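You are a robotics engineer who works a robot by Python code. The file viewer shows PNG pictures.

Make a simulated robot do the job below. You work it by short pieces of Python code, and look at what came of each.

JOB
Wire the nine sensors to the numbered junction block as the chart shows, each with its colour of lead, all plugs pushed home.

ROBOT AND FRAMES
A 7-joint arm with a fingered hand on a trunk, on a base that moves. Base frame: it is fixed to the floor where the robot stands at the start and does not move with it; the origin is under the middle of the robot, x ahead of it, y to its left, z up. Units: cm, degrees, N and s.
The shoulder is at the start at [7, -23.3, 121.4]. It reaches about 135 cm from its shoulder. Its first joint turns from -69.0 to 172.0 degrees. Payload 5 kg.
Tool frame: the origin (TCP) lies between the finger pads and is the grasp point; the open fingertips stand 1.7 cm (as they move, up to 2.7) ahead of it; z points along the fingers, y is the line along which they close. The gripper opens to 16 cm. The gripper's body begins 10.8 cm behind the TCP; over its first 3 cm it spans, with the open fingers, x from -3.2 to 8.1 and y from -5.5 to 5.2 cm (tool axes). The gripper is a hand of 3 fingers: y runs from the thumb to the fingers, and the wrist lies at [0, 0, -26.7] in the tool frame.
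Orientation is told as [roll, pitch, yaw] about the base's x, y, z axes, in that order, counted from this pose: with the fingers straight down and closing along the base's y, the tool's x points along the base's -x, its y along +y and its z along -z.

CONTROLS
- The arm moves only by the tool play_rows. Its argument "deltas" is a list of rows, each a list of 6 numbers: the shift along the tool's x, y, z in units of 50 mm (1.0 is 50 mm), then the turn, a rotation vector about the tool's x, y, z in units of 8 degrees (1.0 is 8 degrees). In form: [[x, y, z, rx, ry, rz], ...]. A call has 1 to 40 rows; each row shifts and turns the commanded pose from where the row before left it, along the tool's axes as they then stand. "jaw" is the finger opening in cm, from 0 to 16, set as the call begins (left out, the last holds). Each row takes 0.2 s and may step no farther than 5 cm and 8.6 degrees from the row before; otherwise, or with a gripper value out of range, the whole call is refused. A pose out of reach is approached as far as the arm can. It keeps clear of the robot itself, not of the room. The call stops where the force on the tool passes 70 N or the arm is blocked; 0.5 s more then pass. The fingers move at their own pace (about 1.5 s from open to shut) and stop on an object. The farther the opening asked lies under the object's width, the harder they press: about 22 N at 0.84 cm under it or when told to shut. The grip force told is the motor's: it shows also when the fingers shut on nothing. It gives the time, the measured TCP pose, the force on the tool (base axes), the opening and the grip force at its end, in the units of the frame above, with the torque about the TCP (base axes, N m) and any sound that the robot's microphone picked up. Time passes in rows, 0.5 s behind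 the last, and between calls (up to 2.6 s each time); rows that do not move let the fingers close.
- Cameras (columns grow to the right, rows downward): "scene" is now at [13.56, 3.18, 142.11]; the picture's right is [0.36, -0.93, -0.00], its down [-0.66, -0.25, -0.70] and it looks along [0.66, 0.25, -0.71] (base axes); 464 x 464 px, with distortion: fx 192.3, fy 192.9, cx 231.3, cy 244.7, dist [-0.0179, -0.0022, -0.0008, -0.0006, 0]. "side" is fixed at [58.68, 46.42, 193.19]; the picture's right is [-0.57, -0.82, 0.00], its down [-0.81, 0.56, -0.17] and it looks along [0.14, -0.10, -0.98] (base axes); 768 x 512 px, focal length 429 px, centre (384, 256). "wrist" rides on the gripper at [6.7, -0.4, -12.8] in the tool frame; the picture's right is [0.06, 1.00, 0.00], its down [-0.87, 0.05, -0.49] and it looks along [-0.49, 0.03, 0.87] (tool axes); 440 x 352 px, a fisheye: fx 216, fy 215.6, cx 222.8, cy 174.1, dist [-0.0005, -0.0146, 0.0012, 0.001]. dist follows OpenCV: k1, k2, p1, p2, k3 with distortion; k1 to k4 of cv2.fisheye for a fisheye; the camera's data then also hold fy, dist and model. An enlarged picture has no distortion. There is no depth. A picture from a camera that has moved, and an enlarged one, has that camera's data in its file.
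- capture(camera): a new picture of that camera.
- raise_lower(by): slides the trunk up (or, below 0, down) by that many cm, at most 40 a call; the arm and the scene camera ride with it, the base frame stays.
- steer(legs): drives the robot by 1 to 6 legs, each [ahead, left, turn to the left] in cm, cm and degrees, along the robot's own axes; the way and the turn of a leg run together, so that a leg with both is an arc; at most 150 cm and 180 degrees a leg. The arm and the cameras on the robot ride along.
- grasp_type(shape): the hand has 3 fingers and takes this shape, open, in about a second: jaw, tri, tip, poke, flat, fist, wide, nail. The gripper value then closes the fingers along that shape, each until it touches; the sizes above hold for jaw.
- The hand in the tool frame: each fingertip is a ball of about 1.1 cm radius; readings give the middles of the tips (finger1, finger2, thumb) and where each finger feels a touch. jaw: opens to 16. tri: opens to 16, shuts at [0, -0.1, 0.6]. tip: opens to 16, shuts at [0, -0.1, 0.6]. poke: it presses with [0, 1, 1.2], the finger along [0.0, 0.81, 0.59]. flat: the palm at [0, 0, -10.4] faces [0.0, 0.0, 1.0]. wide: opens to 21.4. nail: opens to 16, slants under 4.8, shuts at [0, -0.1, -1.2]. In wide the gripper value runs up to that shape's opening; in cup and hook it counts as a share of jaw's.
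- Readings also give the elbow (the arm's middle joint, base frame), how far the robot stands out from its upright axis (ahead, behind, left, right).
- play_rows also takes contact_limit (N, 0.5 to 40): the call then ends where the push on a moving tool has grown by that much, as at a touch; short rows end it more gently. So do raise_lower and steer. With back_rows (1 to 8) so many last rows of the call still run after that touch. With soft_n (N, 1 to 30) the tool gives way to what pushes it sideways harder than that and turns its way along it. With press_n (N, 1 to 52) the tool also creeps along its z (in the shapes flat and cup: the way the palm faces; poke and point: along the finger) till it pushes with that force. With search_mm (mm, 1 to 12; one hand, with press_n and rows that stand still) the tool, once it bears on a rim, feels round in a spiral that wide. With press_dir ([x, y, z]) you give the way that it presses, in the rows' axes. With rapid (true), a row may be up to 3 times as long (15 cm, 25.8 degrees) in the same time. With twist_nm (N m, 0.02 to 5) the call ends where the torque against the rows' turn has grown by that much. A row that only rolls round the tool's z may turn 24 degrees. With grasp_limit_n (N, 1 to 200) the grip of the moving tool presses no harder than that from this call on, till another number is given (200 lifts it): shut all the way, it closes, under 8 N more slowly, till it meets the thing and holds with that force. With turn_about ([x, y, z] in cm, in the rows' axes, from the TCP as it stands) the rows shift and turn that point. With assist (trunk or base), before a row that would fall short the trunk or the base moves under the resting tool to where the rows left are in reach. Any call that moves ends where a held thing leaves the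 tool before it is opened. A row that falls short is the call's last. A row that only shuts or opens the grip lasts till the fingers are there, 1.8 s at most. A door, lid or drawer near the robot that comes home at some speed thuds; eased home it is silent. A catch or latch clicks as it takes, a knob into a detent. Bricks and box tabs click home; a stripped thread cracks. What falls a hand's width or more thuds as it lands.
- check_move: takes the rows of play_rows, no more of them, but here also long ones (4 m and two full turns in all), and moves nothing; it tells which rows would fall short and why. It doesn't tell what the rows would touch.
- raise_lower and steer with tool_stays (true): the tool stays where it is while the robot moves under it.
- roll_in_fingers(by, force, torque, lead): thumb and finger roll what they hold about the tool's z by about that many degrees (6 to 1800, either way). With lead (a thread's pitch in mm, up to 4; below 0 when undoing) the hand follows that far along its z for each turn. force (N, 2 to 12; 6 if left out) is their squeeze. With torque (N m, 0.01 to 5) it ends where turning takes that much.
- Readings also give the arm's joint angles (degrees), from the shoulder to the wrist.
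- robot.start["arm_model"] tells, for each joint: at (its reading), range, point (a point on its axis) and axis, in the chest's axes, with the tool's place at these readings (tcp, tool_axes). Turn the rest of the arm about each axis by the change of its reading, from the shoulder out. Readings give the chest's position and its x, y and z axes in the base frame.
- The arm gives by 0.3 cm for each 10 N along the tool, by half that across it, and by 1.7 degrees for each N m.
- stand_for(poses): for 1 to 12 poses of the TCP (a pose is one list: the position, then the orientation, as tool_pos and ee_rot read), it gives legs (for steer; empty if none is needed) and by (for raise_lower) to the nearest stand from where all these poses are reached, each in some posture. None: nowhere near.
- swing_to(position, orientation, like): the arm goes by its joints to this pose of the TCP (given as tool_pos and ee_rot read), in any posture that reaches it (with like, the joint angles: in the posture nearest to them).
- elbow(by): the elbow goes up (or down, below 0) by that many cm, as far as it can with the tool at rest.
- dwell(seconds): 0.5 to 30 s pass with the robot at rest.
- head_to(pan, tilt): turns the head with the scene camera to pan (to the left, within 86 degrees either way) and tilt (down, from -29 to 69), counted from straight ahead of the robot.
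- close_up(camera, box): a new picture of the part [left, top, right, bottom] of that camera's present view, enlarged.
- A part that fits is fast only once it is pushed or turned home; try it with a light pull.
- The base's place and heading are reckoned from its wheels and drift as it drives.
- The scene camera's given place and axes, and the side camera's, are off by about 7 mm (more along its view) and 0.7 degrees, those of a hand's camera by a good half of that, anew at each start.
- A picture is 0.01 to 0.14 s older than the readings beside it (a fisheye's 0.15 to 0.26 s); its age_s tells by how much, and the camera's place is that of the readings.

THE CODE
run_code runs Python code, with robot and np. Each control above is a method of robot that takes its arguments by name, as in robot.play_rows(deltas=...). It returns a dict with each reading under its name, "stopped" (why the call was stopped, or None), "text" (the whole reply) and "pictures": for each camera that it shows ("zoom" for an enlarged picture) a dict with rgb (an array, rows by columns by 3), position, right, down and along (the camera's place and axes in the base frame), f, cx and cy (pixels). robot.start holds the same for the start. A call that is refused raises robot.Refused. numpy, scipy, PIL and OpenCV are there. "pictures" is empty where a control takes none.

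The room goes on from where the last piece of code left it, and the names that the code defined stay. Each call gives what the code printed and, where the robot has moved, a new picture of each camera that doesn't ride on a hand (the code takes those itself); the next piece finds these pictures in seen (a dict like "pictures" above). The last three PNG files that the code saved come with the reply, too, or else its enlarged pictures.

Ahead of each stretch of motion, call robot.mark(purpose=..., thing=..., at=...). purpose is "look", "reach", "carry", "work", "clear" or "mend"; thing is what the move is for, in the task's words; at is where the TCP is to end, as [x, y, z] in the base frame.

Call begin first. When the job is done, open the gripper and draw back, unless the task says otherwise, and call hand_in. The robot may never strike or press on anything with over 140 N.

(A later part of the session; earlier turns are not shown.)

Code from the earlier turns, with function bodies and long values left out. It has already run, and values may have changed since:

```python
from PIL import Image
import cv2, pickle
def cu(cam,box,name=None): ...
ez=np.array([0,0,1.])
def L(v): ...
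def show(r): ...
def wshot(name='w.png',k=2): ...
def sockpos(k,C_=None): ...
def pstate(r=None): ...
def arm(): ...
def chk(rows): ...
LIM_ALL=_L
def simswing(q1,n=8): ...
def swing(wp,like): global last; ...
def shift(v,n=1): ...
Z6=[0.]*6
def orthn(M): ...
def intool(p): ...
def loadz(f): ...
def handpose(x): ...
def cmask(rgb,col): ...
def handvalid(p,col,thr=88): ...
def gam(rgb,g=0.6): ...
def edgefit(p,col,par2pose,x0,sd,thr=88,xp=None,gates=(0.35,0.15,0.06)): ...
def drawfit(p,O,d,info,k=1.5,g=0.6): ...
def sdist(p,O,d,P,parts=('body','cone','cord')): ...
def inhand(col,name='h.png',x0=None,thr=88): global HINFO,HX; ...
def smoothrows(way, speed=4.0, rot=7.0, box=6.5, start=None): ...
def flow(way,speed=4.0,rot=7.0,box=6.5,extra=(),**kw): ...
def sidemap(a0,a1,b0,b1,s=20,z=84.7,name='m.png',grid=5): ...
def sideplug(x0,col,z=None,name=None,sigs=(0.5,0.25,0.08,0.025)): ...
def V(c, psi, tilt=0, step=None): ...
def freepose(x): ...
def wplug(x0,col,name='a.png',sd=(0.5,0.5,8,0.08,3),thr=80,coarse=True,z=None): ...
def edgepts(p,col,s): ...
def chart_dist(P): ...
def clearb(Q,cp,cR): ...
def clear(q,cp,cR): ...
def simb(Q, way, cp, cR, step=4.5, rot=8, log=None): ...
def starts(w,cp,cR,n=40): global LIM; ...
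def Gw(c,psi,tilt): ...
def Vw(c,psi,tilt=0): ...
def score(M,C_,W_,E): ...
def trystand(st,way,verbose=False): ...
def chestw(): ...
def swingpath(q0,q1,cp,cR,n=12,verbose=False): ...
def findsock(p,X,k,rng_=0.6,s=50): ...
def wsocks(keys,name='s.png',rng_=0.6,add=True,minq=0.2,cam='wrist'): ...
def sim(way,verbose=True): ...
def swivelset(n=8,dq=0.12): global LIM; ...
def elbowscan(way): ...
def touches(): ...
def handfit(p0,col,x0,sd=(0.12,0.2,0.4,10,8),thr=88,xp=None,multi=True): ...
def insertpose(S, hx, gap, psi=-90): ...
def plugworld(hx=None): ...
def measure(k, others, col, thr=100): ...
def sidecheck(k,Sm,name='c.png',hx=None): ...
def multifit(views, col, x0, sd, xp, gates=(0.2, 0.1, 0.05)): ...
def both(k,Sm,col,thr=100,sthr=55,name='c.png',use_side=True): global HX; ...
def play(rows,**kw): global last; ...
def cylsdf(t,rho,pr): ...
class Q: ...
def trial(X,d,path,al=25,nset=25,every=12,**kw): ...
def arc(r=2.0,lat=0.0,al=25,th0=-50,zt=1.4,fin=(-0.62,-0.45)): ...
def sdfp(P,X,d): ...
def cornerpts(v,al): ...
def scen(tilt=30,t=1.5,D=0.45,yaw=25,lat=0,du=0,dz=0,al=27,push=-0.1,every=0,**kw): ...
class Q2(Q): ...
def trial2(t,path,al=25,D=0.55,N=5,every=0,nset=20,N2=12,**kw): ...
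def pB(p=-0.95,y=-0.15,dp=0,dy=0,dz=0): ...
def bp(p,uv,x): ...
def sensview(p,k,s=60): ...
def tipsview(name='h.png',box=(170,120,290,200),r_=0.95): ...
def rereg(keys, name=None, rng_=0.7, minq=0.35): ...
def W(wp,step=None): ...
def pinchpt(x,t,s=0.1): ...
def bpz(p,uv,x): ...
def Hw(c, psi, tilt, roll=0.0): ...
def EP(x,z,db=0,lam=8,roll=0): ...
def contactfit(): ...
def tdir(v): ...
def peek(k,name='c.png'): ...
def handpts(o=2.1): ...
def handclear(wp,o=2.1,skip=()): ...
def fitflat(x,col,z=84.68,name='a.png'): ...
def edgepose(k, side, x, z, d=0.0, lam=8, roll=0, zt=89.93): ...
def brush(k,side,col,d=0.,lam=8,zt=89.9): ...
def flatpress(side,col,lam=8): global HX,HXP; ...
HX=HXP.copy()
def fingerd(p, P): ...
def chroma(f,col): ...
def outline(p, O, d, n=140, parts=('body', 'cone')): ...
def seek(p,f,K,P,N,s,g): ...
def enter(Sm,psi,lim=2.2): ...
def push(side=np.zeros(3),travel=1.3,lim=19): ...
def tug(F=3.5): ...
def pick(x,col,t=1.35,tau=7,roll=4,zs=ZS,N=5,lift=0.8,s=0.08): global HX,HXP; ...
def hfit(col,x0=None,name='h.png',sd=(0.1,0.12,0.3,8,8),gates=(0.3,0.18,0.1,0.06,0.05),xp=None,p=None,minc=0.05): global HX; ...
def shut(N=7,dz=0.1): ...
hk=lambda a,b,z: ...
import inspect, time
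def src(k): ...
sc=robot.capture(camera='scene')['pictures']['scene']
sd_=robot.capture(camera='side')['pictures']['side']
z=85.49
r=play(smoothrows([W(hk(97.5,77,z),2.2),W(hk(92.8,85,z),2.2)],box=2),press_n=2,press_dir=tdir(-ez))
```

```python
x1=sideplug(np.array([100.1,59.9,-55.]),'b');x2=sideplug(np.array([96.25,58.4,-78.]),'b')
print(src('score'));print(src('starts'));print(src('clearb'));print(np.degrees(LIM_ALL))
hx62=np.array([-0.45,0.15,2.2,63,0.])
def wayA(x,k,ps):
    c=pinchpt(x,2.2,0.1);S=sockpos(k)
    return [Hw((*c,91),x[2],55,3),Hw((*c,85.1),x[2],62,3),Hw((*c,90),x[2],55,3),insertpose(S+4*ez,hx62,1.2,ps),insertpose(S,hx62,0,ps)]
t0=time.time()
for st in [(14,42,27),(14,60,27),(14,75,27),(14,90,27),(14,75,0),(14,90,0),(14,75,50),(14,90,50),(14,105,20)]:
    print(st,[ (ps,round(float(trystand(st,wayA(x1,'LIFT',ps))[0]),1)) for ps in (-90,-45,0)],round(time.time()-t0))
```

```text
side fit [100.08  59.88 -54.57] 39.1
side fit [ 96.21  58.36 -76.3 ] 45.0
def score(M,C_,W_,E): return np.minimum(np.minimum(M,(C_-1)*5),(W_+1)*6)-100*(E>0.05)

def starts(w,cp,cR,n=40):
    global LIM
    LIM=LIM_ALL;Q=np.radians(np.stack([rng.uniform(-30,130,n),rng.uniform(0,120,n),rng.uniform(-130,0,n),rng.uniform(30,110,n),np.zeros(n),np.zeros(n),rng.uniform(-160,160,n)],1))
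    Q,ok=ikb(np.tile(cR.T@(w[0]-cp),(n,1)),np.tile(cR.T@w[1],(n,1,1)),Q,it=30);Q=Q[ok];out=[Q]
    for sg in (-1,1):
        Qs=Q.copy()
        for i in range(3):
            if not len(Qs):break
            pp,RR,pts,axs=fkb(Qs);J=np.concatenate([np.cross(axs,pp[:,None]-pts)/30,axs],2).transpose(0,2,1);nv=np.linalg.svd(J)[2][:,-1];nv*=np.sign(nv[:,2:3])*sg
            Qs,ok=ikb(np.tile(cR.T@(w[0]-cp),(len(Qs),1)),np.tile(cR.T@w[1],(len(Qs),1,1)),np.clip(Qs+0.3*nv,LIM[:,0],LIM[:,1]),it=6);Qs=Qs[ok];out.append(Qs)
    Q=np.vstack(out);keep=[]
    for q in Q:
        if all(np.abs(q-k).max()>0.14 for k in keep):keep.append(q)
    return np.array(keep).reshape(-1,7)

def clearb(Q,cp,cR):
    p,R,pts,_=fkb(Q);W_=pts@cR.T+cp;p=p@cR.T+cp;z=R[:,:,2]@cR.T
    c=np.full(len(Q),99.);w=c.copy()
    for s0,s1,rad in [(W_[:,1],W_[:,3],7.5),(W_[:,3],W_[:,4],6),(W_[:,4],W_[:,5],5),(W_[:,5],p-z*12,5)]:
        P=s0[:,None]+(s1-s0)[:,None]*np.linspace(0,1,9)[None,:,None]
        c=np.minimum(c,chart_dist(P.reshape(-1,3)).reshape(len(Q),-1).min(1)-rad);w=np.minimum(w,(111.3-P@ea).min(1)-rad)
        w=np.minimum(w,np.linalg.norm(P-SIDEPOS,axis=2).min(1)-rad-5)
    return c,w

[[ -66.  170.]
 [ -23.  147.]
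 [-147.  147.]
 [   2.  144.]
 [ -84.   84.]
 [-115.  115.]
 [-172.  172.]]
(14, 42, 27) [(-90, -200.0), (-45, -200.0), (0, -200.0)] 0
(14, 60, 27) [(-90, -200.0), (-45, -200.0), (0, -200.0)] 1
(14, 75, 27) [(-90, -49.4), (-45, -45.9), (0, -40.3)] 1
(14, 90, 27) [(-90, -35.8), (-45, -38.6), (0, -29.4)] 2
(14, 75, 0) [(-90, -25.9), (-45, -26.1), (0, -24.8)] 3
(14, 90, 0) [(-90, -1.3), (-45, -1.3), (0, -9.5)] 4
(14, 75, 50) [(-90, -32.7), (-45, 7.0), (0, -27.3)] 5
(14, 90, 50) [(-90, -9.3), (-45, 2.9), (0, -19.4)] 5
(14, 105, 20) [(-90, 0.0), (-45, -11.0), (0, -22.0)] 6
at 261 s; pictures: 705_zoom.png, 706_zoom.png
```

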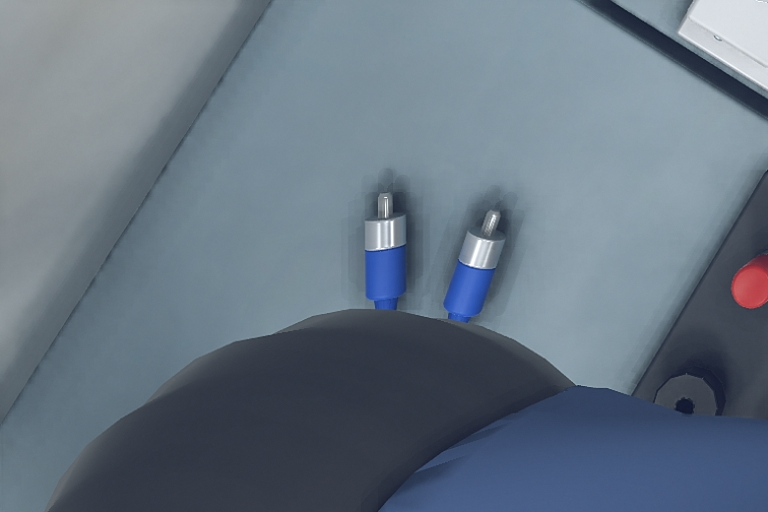

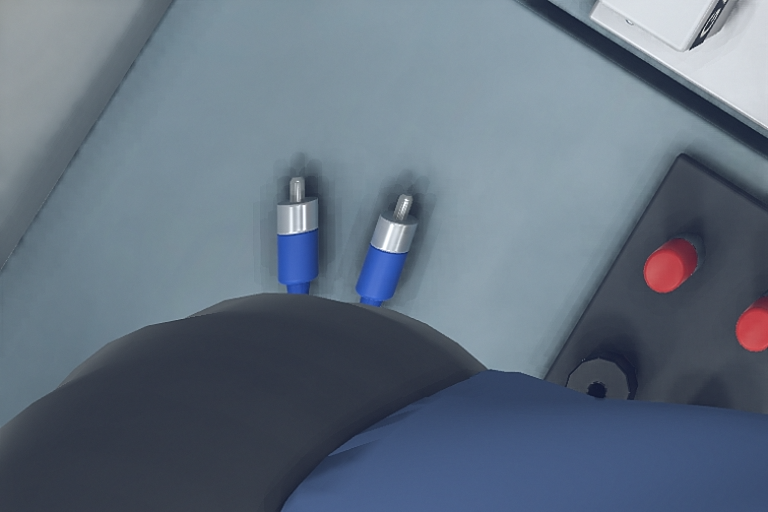

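```python
c=pinchpt(x1,1.35,0.2)
way=[hk(93.1,84.0,85.8),hk(93.4,83.5,90.5),Hw((*c,90.5),x1[2],7,4),Hw((*c,87.8),x1[2],7,4)]
print(sim(way+[Hw((*c,85.4),x1[2],7,4),Hw((100,63,85.4),5,7,4),Hw((103,63,85.2),5,62,3)]))
robot.mark(purpose='reach',thing='blue plug for LIFT',at=L(W(Hw((*c,85.4),x1[2],7,4))[0]))
flow([W(way[0],0.8),W(way[1],2.5),W(way[2]),W(way[3],2)],box=2,jaw=1.6)
x1=fitflat(x1,'b');wshot()
```

```text
[94. 84. 86.] [  79.    9. -110.   63.  -65.   -6.  -97.] m 19 chart 23.0 wall 13.8
    [94. 83. 91.] [  82.   11. -108.   67.  -67.   -5.  -96.] m 17 chart 24.3 wall 13.5
    [100.  61.  91.] [  81.   30. -106.   79.  -73.  -10.  -72.] m 11 chart 25.8 wall 6.9
    [100.  61.  88.] [  80.   29. -107.   78.  -71.  -10.  -73.] m 13 chart 24.2 wall 6.8
    [100.  61.  86.] [  78.   29. -107.   76.  -69.  -11.  -74.] m 15 chart 22.8 wall 6.8
    [101.  63.  86.] [  83.   29. -117.   79.  -56.   -7. -130.] m 16 chart 22.9 wall 7.1
    [103.  63.  86.] [  77.   23. -128.   89.  -48.  -74. -111.] m 19 chart 10.2 wall 8.4
(11.453309757840527, 10.22224179694517, 6.771081015622045, 0.010327199506720793)
rows 13
t 263.7 stopped: None
  tool_pos [65.44, 96.32, 88.09] | ee_rot [1.3, 7.0, 174.4] | ft_force [0.5, -0.3, -0.1] | torque [-0.02, 0.04, 0.03] | opening 1.57 | grip_force 0.0 | fingertips [[1.49, 1.79, 0.56], [-1.51, 1.87, 0.68], [0.05, -2.03, 0.53]] | joint angles [79.5, 29.3, -106.4, 78.1, -70.4, -11.5, -72.3] | elbow [67.47, 59.23, 141.23]
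  * joints allow a turn about the tool's z of [250.0, -110.0]
   pinch ab [99.54 61.25 87.47] psi -54.6 tilt 6.9 roll -4.4 elbow ab [ 86.  26. 141.] chart 24.0 wall 7.2
wrist fit [100.23  59.65 -49.25  84.68  -0.07] n 365 rms 0.009 sd [0.01 0.01 0.13 0.   0.28]
at 264 s; pictures: scene, side, a.png, w.png
```

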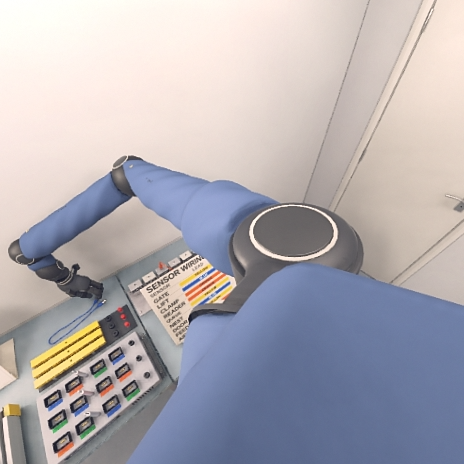

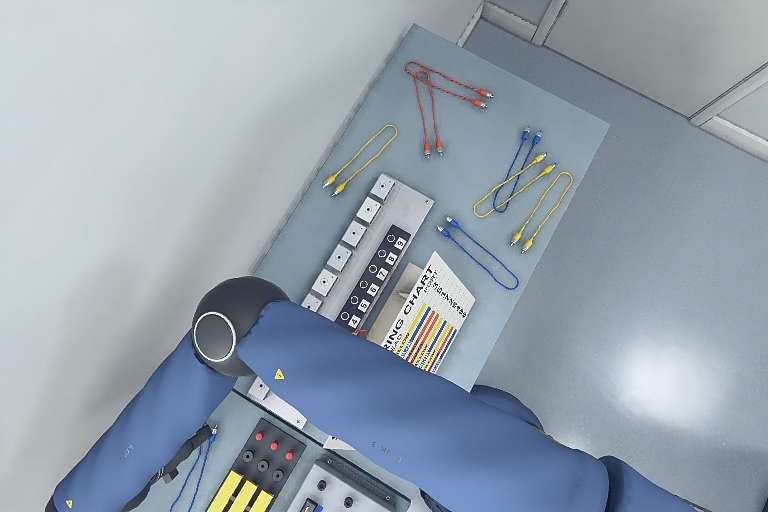

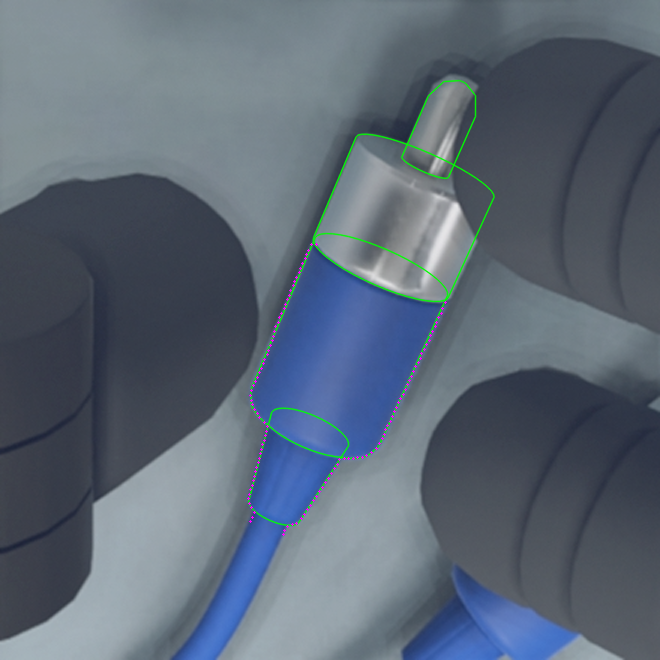

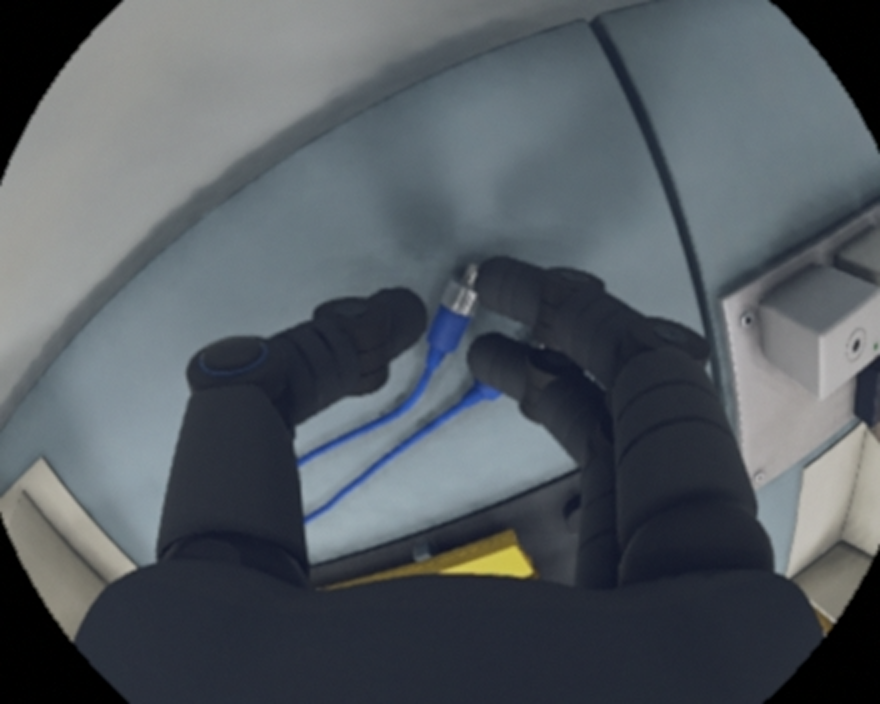

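```python
xb=x1[:3].copy();c=pinchpt(xb,1.65,0.15)
print(sim([Hw((*c,85.4),xb[2],12,4)]))
ok=pick(xb,'b',t=1.65,tau=12,roll=4,N=5,lift=0,s=0.15);touches();contactfit();print(pstate())
```

```text
[100.  61.  86.] [  79.   26. -109.   76.  -71.  -14.  -75.] m 13 chart 22.4 wall 8.3
(13.157954071651584, 22.445551639178454, 8.320639902688882, 0.0055871831521007685)
t 266.0 stopped: stopped in row 8: the force on the tool changed by as much as was asked; the commanded pose now lies on the row's line, as far along as the tool got
  tool_pos [65.17, 95.79, 86.09] | ee_rot [3.7, 11.4, 179.6] | ft_force [0.5, 0.5, 0.6] | torque [0.01, 0.03, 0.03] | opening 1.64 | grip_force 0.0 | fingertips [[1.49, 1.79, 0.56], [-1.51, 1.87, 0.68], [0.05, -2.03, 0.53]] | joint angles [79.1, 27.0, -109.1, 77.7, -71.1, -15.1, -74.3] | elbow [66.58, 61.1, 140.17]
  * joints allow a turn about the tool's z of [250.0, -110.0]
  * stopped in row 8 the force on the tool changed by as much as was asked; the commanded pose now lies on the row's line, as far along as the tool got
   pinch ab [99.08 60.8  85.42] psi -49.4 tilt 12.0 roll -4.1 elbow ab [ 86.  28. 140.] chart 22.4 wall 8.8
   touch [] tips [array([100.22,  58.17,  85.95]), array([97.54, 59.33, 85.24]), array([100.61,  62.2 ,  85.45])]
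shut 0.34 5.2 [[1.42, 1.16, 0.61], [-1.44, 1.44, 0.59], [0.0, -1.32, 0.55]] [0.2, -0.1, 2.2]
hfit [-0.76  0.21  1.52 11.77 -7.36] tip [1.34 0.66 1.76] n 96 front 4 rms 0.008 bias -0.007 sd [0.09 0.03 0.04 1.54 0.53]
   touch [array([100.61,  59.19,  84.75]), array([98.07, 60.35, 84.74]), array([99.67, 60.94, 85.06])] tips [array([100.47,  58.84,  85.91]), array([97.81, 59.79, 85.38]), array([100.29,  61.67,  85.53])]
   contacts: r 0.89 1.06 delta 37 centre [-1.13  0.21  1.49] off [-0.31  0.35  0.91] dir [0.91 0.15 0.38] tipdist 3.11
pinch ab [99.1  60.88 85.48] psi -49.4 tilt 12.0 roll -4.1
at 267 s; pictures: scene, side, h.png
```

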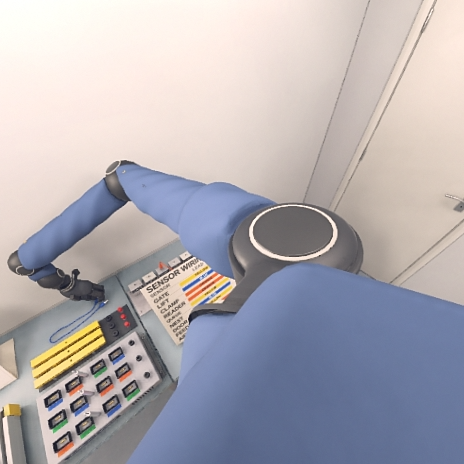

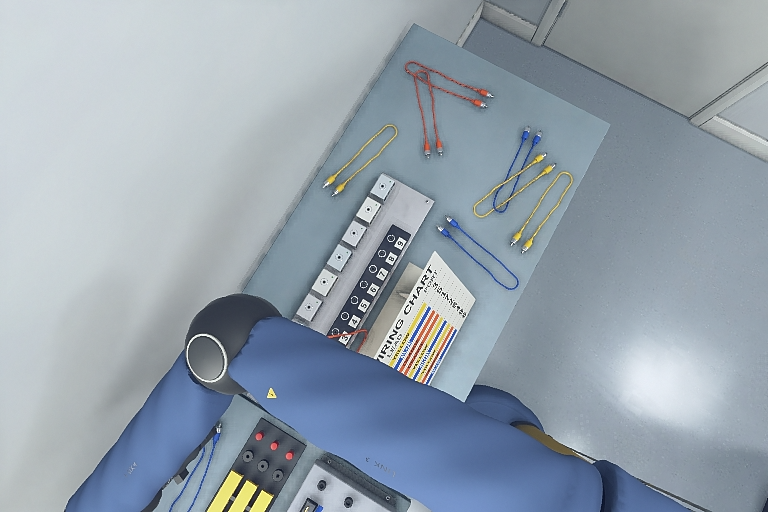

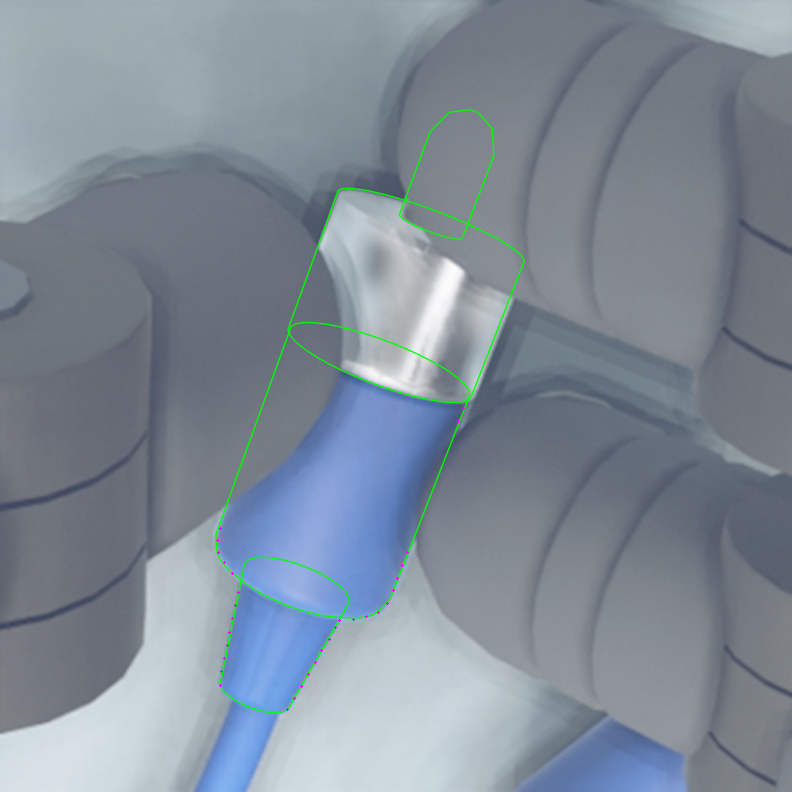

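```python
way=[Hw((99.8,61.8,85.52),-25,12,4),Hw((100.8,63,85.52),5,12,4)]
print(sim(way+[Hw((102,63,85.6),5,30,4),Hw((103.5,63,85.3),5,62,3)]))
robot.mark(purpose='carry',thing='blue plug for LIFT',at=L(W(insertpose(sockpos('LIFT'),hx62,0,180))[0]))
flow([W(w) for w in way],rot=6,box=2);touches();contactfit();hfit('b');wshot()
```

```text
[100.  62.  86.] [  81.   28. -113.   80.  -64.  -15.  -98.] m 15 chart 22.4 wall 8.3
    [101.  63.  86.] [  84.   29. -118.   81.  -55.  -13. -128.] m 22 chart 22.7 wall 7.4
    [102.  63.  86.] [  83.   29. -122.   89.  -50.  -35. -122.] m 25 chart 18.7 wall 8.3
    [103.  63.  86.] [  77.   23. -128.   89.  -47.  -73. -112.] m 19 chart 10.4 wall 10.8
(14.628529669059388, 10.37279871547602, 7.399375575651746, 0.0058411774289751865)
rows 12
t 269.8 stopped: None
  tool_pos [65.44, 99.1, 86.15] | ee_rot [4.0, 11.2, -125.9] | ft_force [-0.5, -0.1, 0.4] | torque [0.02, -0.03, 0.01] | opening 0.34 | grip_force 4.6 | fingertips [[1.48, 1.0, 0.61], [-1.48, 1.29, 0.61], [-0.05, -1.3, 0.39]] | joint angles [83.5, 29.1, -117.2, 82.1, -55.5, -13.4, -127.8] | elbow [68.02, 59.62, 144.23]
  * touch [[1.09, 0.76, 1.77], [-1.36, 0.43, 0.92], [-0.29, -0.48, 0.94]]
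  * joints allow a turn about the tool's z of [320.0, -60.0]
   pinch ab [100.67  63.12  85.48] psi 5.0 tilt 11.9 roll -3.7 elbow ab [ 87.  26. 144.] chart 22.9 wall 7.8
   touch [array([102.89,  63.28,  84.68]), array([100.46,  62.37,  85.01]), array([100.95,  63.68,  85.14])] tips [array([103.1 ,  63.22,  85.91]), array([100.71,  61.55,  85.35]), array([100.65,  64.5 ,  85.67])]
   contacts: r 0.92 1.02 delta 27 centre [-0.86 -0.07  1.25] off [-0.12  0.02  0.75] dir [0.97 0.19 0.14] tipdist 2.97
hfit [-1.24  0.37  1.65 24.74 -3.71] tip [0.86 0.74 2.73] n 100 front 20 rms 0.033 bias -0.019 sd [0.08 0.03 0.05 2.24 0.68]
at 271 s; pictures: scene, side, h.png, w.png
```

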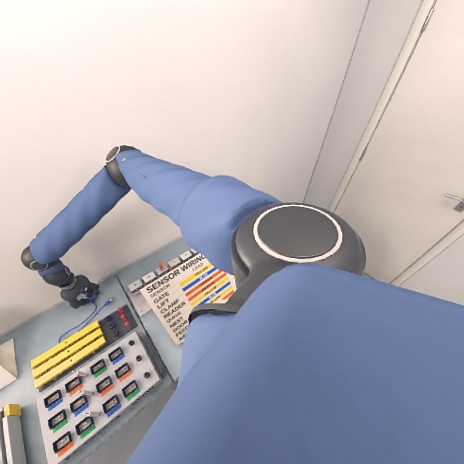

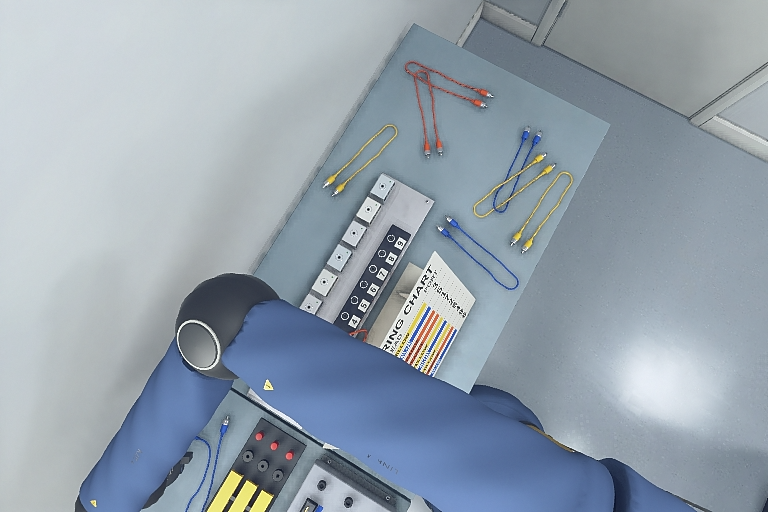

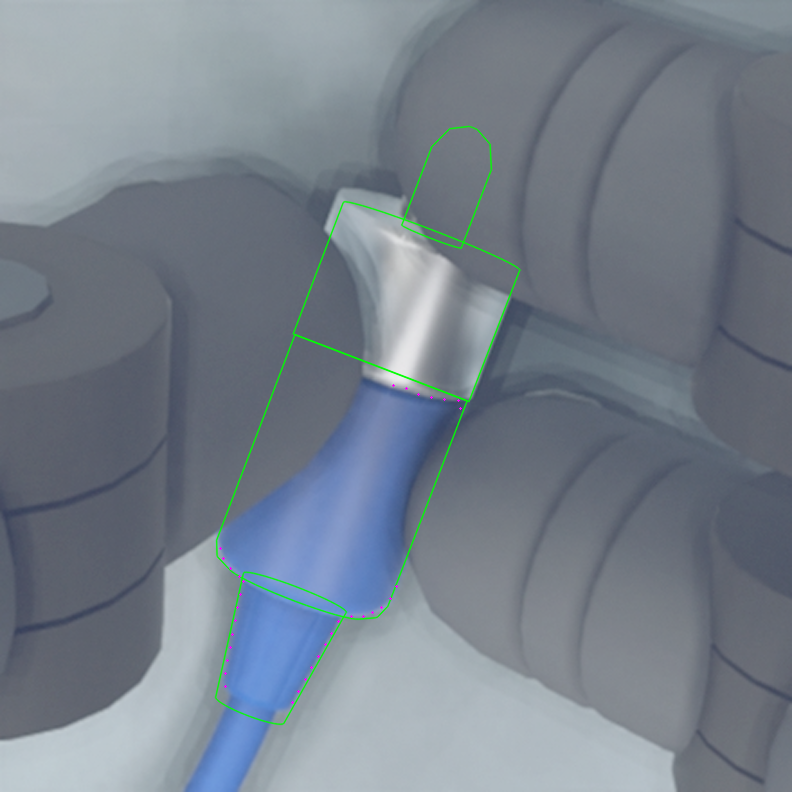

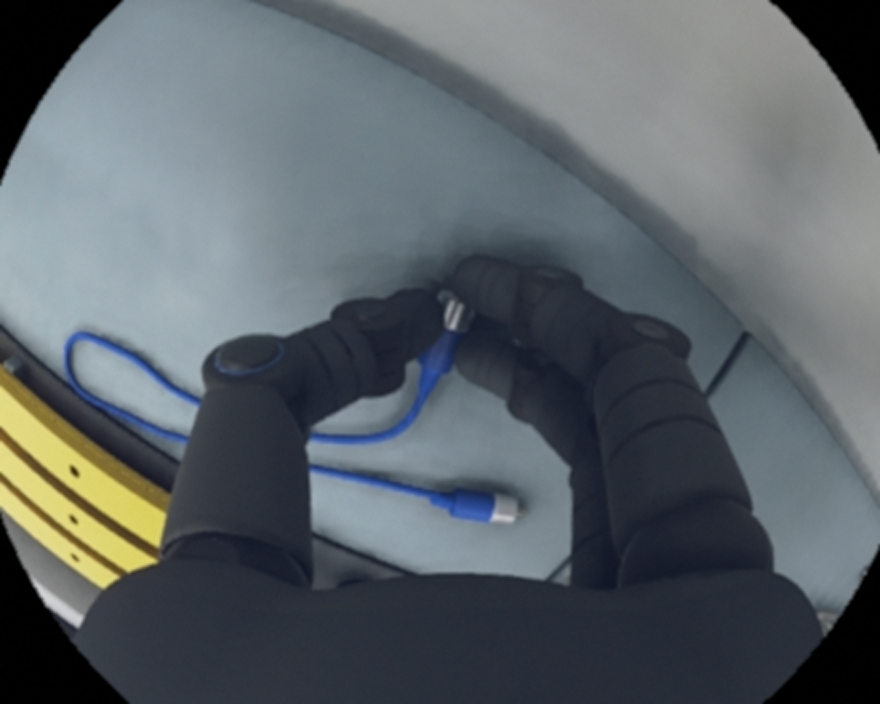

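```python
def tiltdir(w): return [float(v) for v in w[1].T@(-ez)]
r=play(smoothrows([W(Hw((101.9,63.1,85.6),5,37,4))],rot=5,box=1),press_n=1.5,press_dir=tiltdir(Hw((0,0,0),5,24,4)));print(r['stopped'],r['ft_force'],r['opening'],pstate());touches();contactfit()
cu('wrist',[188,128,264,204],'a.png');pass
```

```text
None [-0.4, -0.5, 3.1] 0.3 pinch ab [101.9   63.05  85.73] psi 5.0 tilt 37.1 roll -4.0
   touch [None, array([101.81,  62.35,  85.09]), array([101.92,  63.5 ,  85.35])] tips [array([103.72,  63.3 ,  87.19]), array([101.76,  61.57,  85.55]), array([101.98,  64.33,  86.05])]
   contacts: r 0.91 1.08 delta 35 centre [-1.3  -0.24  1.24] off [-0.6   0.05  0.79] dir [0.67 0.44 0.6 ] tipdist 2.81
at 274 s; pictures: scene, side, a.png
```

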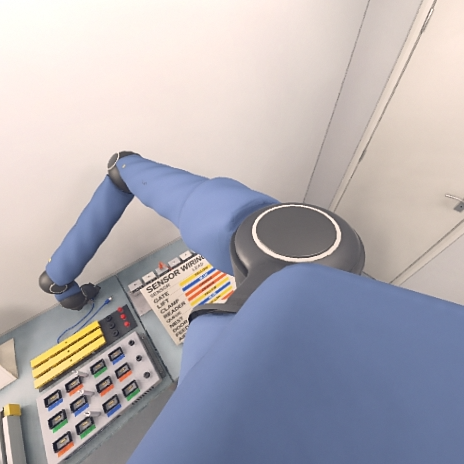

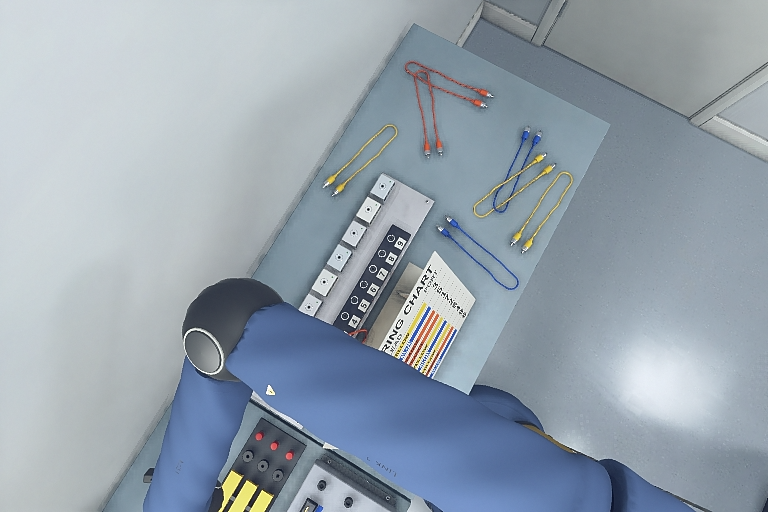

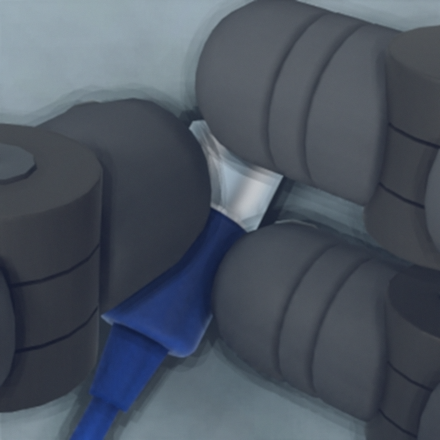

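```python
r=play(smoothrows([W(Hw((103.0,63.05,85.45),5,62,2))],rot=5,box=1),press_n=2.0,press_dir=tiltdir(Hw((0,0,0),5,50,3)),grasp_limit_n=2);print(r['stopped'],r['ft_force'],r['opening'],r['grip_force'],pstate(),arm());touches();contactfit()
cu('wrist',[188,128,264,204],'a.png');wshot()
```

```text
None [-0.7, 0.6, 0.8] 0.31 2.1 pinch ab [102.98  63.03  85.7 ] psi 5.1 tilt 62.1 roll -2.2 elbow ab [ 85.  31. 137.] chart 10.2 wall 14.1
   touch [None, array([103.07,  62.34,  85.04]), array([102.95,  63.57,  85.29])] tips [array([104.09,  63.06,  87.96]), array([103.  ,  61.51,  85.51]), array([102.85,  64.42,  85.84])]
   contacts: r 0.96 1.01 delta 31 centre [-1.46 -0.34  1.04] off [-0.71  0.04  0.54] dir [0.54 0.28 0.79] tipdist 2.93
at 276 s; pictures: scene, side, a.png, w.png
```

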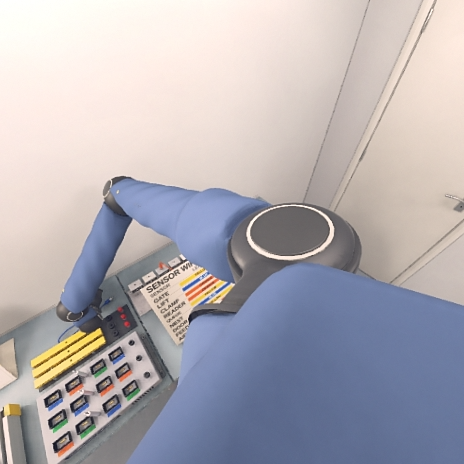

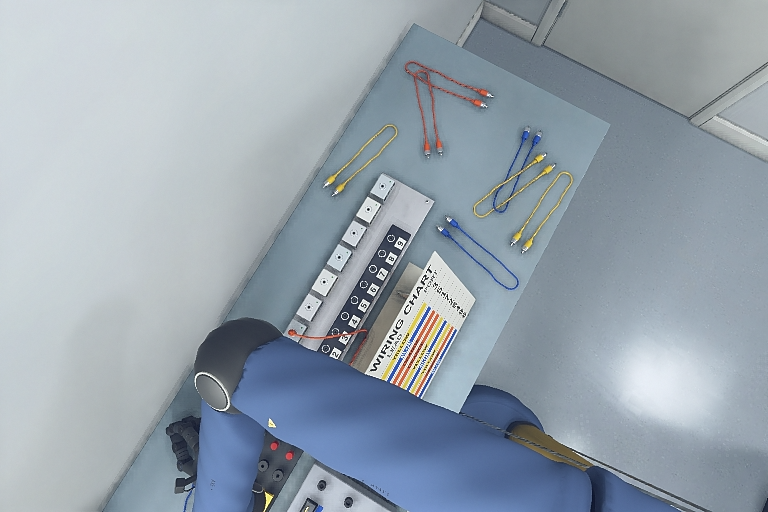

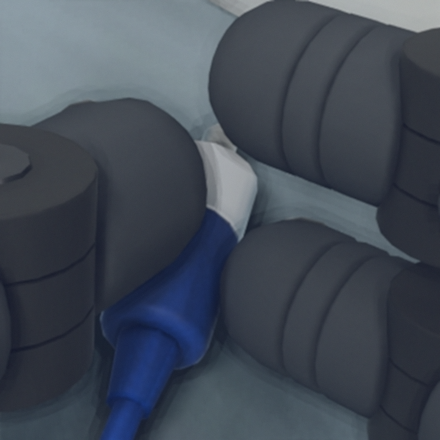

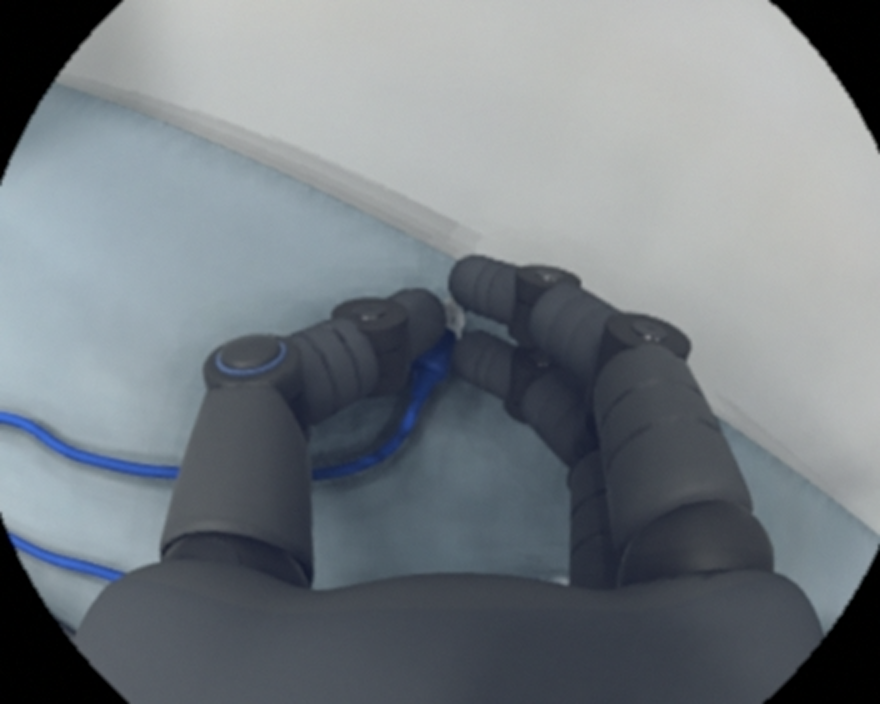

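```python
hfit('b',x0=np.array([-0.9,0.2,1.9,62,5.]),name='a.png')
r=play(shift(-0.65*ez,6),grasp_limit_n=1,contact_limit=7);print(r['stopped'],r['ft_force'],r['opening'],r['grip_force'],pstate());touches();contactfit()
hfit('b',x0=np.array([-0.6,0.2,1.9,62,5.]))
```

```text
hfit [-0.93  0.1   1.86 63.51  5.  ] tip [-0.45  0.25  3.41] n 102 front 17 rms 0.010 bias -0.008 sd [0.07 0.02 0.05 1.97 0.64]
stopped in row 6: the force on the tool changed by as much as was asked; the commanded pose now lies on the row's line, as far along as the tool got [-0.7, 0.6, 3.2] 0.26 0.7 pinch ab [102.88  63.05  85.57] psi 5.1 tilt 62.0 roll -2.1
   touch [None, array([102.98,  62.26,  85.11]), array([102.84,  63.61,  85.27])] tips [array([104.18,  62.98,  87.74]), array([103.08,  61.35,  85.45]), array([102.75,  64.44,  85.71])]
   contacts: r 0.97 0.95 delta 24 centre [-1.31 -0.24  0.88] off [-0.61 -0.03  0.33] dir [0.46 0.14 0.88] tipdist 3.11
hfit [-0.67  0.15  1.8  60.85  3.46] tip [-0.15  0.37  3.22] n 116 front 26 rms 0.009 bias -0.016 sd [0.07 0.02 0.05 1.96 0.63]
at 278 s; pictures: scene, side, a.png, h.png
```

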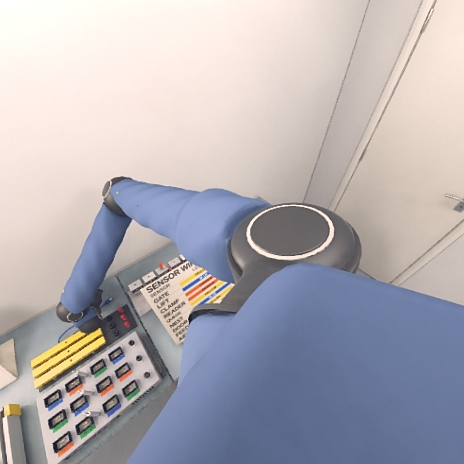

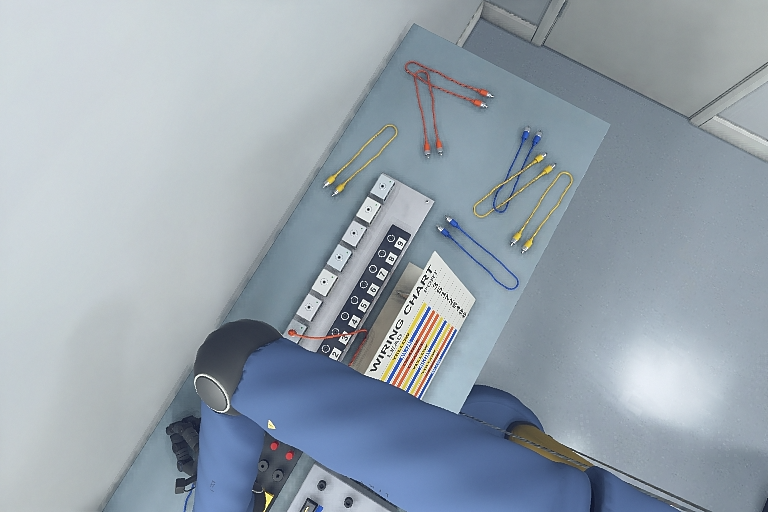

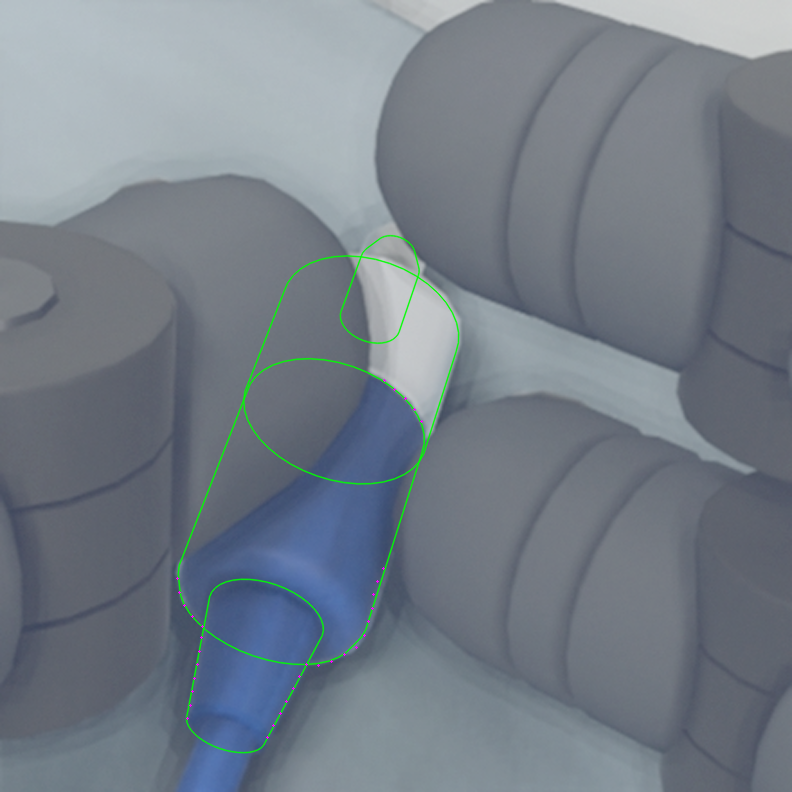

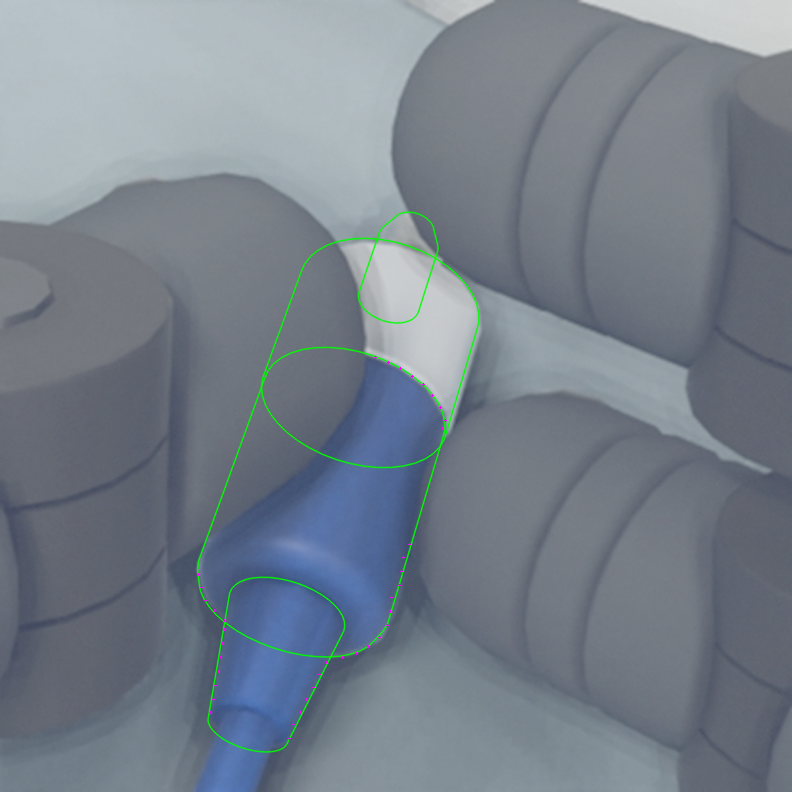

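```python
r=play([Z6]*7,grasp_limit_n=1,press_n=6,press_dir=tdir(-ez));print(r['stopped'],r['ft_force'],r['opening'],r['grip_force'],pstate());touches();contactfit()
hfit('b',x0=np.array([-0.5,0.2,1.8,62,3.]))
```

```text
None [0.1, 0.7, 5.3] 0.28 1.2 pinch ab [102.86  63.09  85.41] psi 5.0 tilt 62.1 roll -2.0
   touch [None, array([103.03,  62.24,  84.89]), array([102.86,  63.63,  84.97])] tips [array([104.15,  63.02,  87.57]), array([103.05,  61.39,  85.28]), array([102.75,  64.48,  85.62])]
   contacts: r 0.93 1.08 delta 31 centre [-1.43 -0.27  1.03] off [-0.77 -0.    0.49] dir [0.5  0.21 0.84] tipdist 3.12
hfit [-0.56  0.16  1.79 62.51  3.97] tip [-0.15  0.41  3.18] n 114 front 25 rms 0.009 bias -0.015 sd [0.07 0.02 0.05 1.24 0.45]
at 280 s; pictures: scene, side, h.png
```

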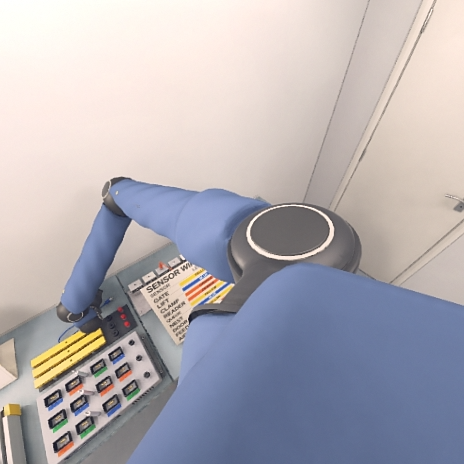

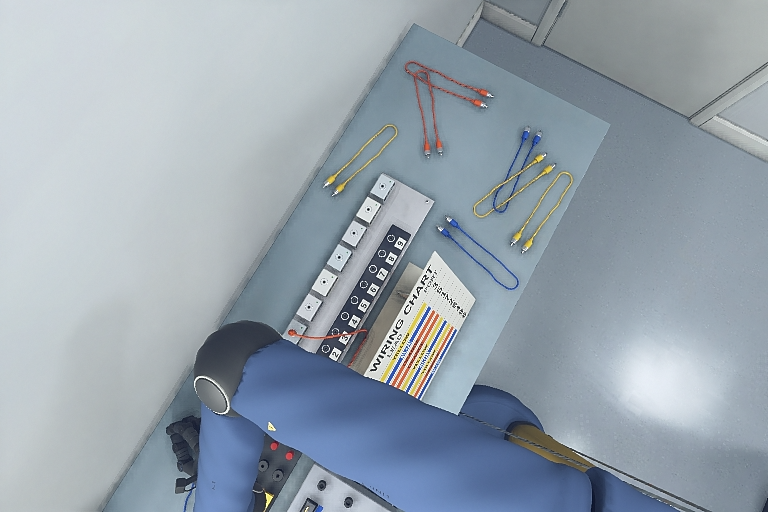

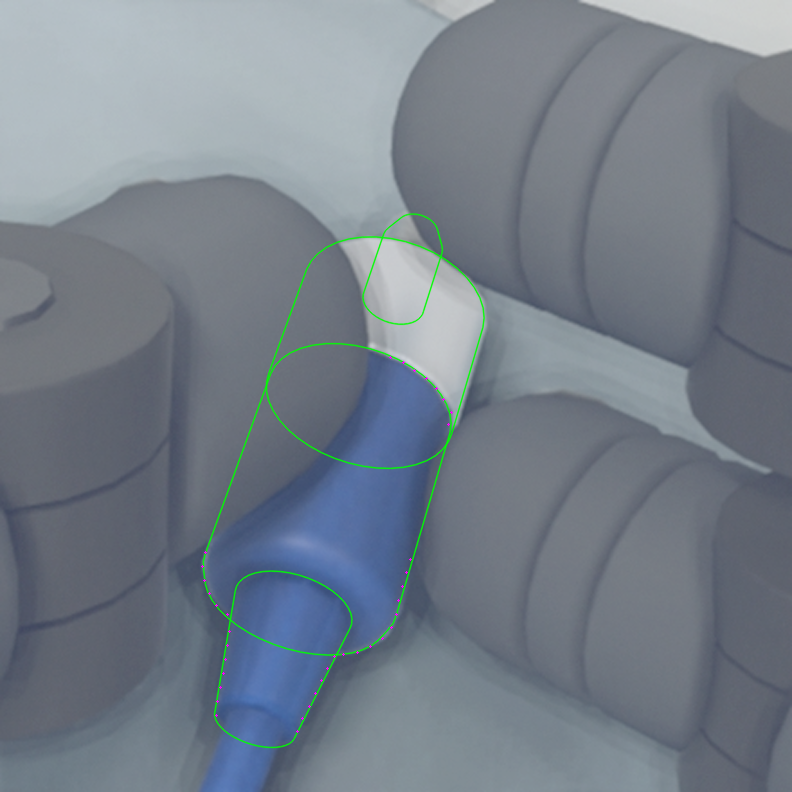

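```python
r=play([Z6]*3,jaw=0,grasp_limit_n=7);print(r['ft_force'],r['opening'],r['grip_force'])
r=play(shift(1.2*ez,2));print(r['ft_force'],r['opening'],r['grip_force'],pstate());contactfit()
hfit('b')
S=sockpos('LIFT')
for ps in (-60,-90,-120,-150,180):
    way=[Hw((103,63,88.5),5,58,2),Hw((100,57,93.5),-10,25,0),Hw((96,47,96),(5+(ps if ps<0 else -180))/2,0,0),insertpose(S,HX,2.5,ps),insertpose(S,HX,0,ps)]
    print(ps,sim(way),handclear(insertpose(S,HX,-0.2,ps),0.3))
```

```text
[-0.5, 1.4, 4.9] 0.24 7.1
[0.9, 0.2, -0.3] 0.14 3.8 pinch ab [102.94  63.15  86.52] psi 5.2 tilt 62.1 roll -2.2
no two contacts None
hfit [-0.6   0.17  1.8  70.97  8.44] tip [-0.64  0.42  3.27] n 77 front 11 rms 0.011 bias -0.006 sd [0.08 0.02 0.07 2.28 0.76]
    [103.  63.  89.] [  78.   26. -123.   93.  -54.  -70. -113.] m 24 chart 12.4 wall 13.5
    [100.  57.  94.] [  78.   34. -101.   93.  -79.  -35. -106.] m 5 chart 13.8 wall 10.7
    [97. 47. 97.] [  77.   47.  -92.   93.  -81.   -9. -104.] m 3 chart 20.5 wall 6.3
    [92. 35. 96.] [ 64.  70. -85. 105. -59.   0. -85.] m 6 chart 16.0 wall 6.5
    [92. 35. 93.] [ 63.  69. -85. 104. -57.  -1. -86.] m 27 chart 16.1 wall 10.7
-60 (3.0098424928235787, 12.3808557224955, 6.302322647336837, 0.012189627637092334) sens 0.6 block 6.4 wall 11.0 table 6.7 plug -0.9 CLAMP
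    [103.  63.  89.] [  78.   26. -123.   93.  -54.  -70. -113.] m 24 chart 12.4 wall 13.5
    [100.  57.  94.] [  78.   34. -101.   93.  -79.  -35. -106.] m 5 chart 13.8 wall 10.7
    [97. 47. 97.] [ 75.  47. -91.  93. -82.  -9. -89.] m 2 chart 20.6 wall 6.0
    [91. 35. 96.] [ 61.  73. -83. 113. -53. -12. -54.] m 5 chart 12.4 wall 6.8
    [91. 35. 93.] [ 59.  72. -84. 111. -51. -13. -56.] m 33 chart 12.1 wall 15.9
-90 (2.2520263948205557, 12.100589361704131, 6.000320334911734, 0.012189627637092334) sens 0.6 block 5.7 wall 13.7 table 6.7 plug 1.6 CLAMP
    [103.  63.  89.] [  78.   26. -123.   93.  -54.  -70. -113.] m 24 chart 12.4 wall 13.5
    [100.  57.  94.] [  78.   34. -101.   93.  -79.  -35. -106.] m 5 chart 13.8 wall 10.7
    [97. 47. 97.] [ 74.  48. -89.  93. -82.  -9. -75.] m 1 chart 20.5 wall 5.8
    [91. 35. 96.] [ 59.  72. -83. 118. -55. -27. -21.] m 4 chart 8.9 wall 6.9
    [91. 35. 93.] [ 58.  71. -84. 116. -52. -28. -23.] m 28 chart 8.2 wall 18.7
-120 (1.2250509982524107, 8.244341574677634, 5.809675019476188, 0.012189627637092334) sens 0.6 block 4.7 wall 14.9 table 6.7 plug 1.4 P1
    [103.  63.  89.] [  78.   26. -123.   93.  -54.  -70. -113.] m 24 chart 12.4 wall 13.5
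    [100.  57.  94.] [  78.   34. -101.   93.  -79.  -35. -106.] m 5 chart 13.8 wall 10.7
    [96. 46. 97.] [ 73.  48. -87.  93. -82. -10. -60.] m 0 chart 20.4 wall 5.7
    [90. 35. 96.] [ 61.  66. -83. 120. -68. -38.  20.] m 3 chart 6.8 wall 7.0
    [90. 35. 93.] [ 59.  66. -84. 118. -65. -39.  18.] m 19 chart 6.0 wall 20.3
-150 (0.18471462509067318, 5.95042397224463, 5.7407938576985345, 0.012189627637092334) sens 0.8 block 4.4 wall 17.0 table 6.7 plug 2.1 CLAMP
    [103.  63.  89.] [  78.   26. -123.   93.  -54.  -70. -113.] m 24 chart 12.4 wall 13.5
    [100.  57.  94.] [  78.   34. -101.   93.  -79.  -35. -106.] m 5 chart 13.8 wall 10.7
    [96. 46. 97.] [ 72.  49. -86.  93. -83. -10. -46.] m -1 chart 20.2 wall 5.8
    [90. 36. 96.] [ 65.  58. -85. 117. -86. -39.  64.] m -2 chart 6.7 wall 7.2
    [90. 36. 93.] [ 63.  57. -86. 115. -83. -41.  62.] m 1 chart 5.9 wall 20.5
180 (-2.1770205016440967, 5.868196206593565, 5.791649486727422, 0.012189627637092334) sens 0.9 block 4.6 wall 19.6 table 6.7 plug 1.9 CLAMP
at 282 s; pictures: scene, side, h.png
```

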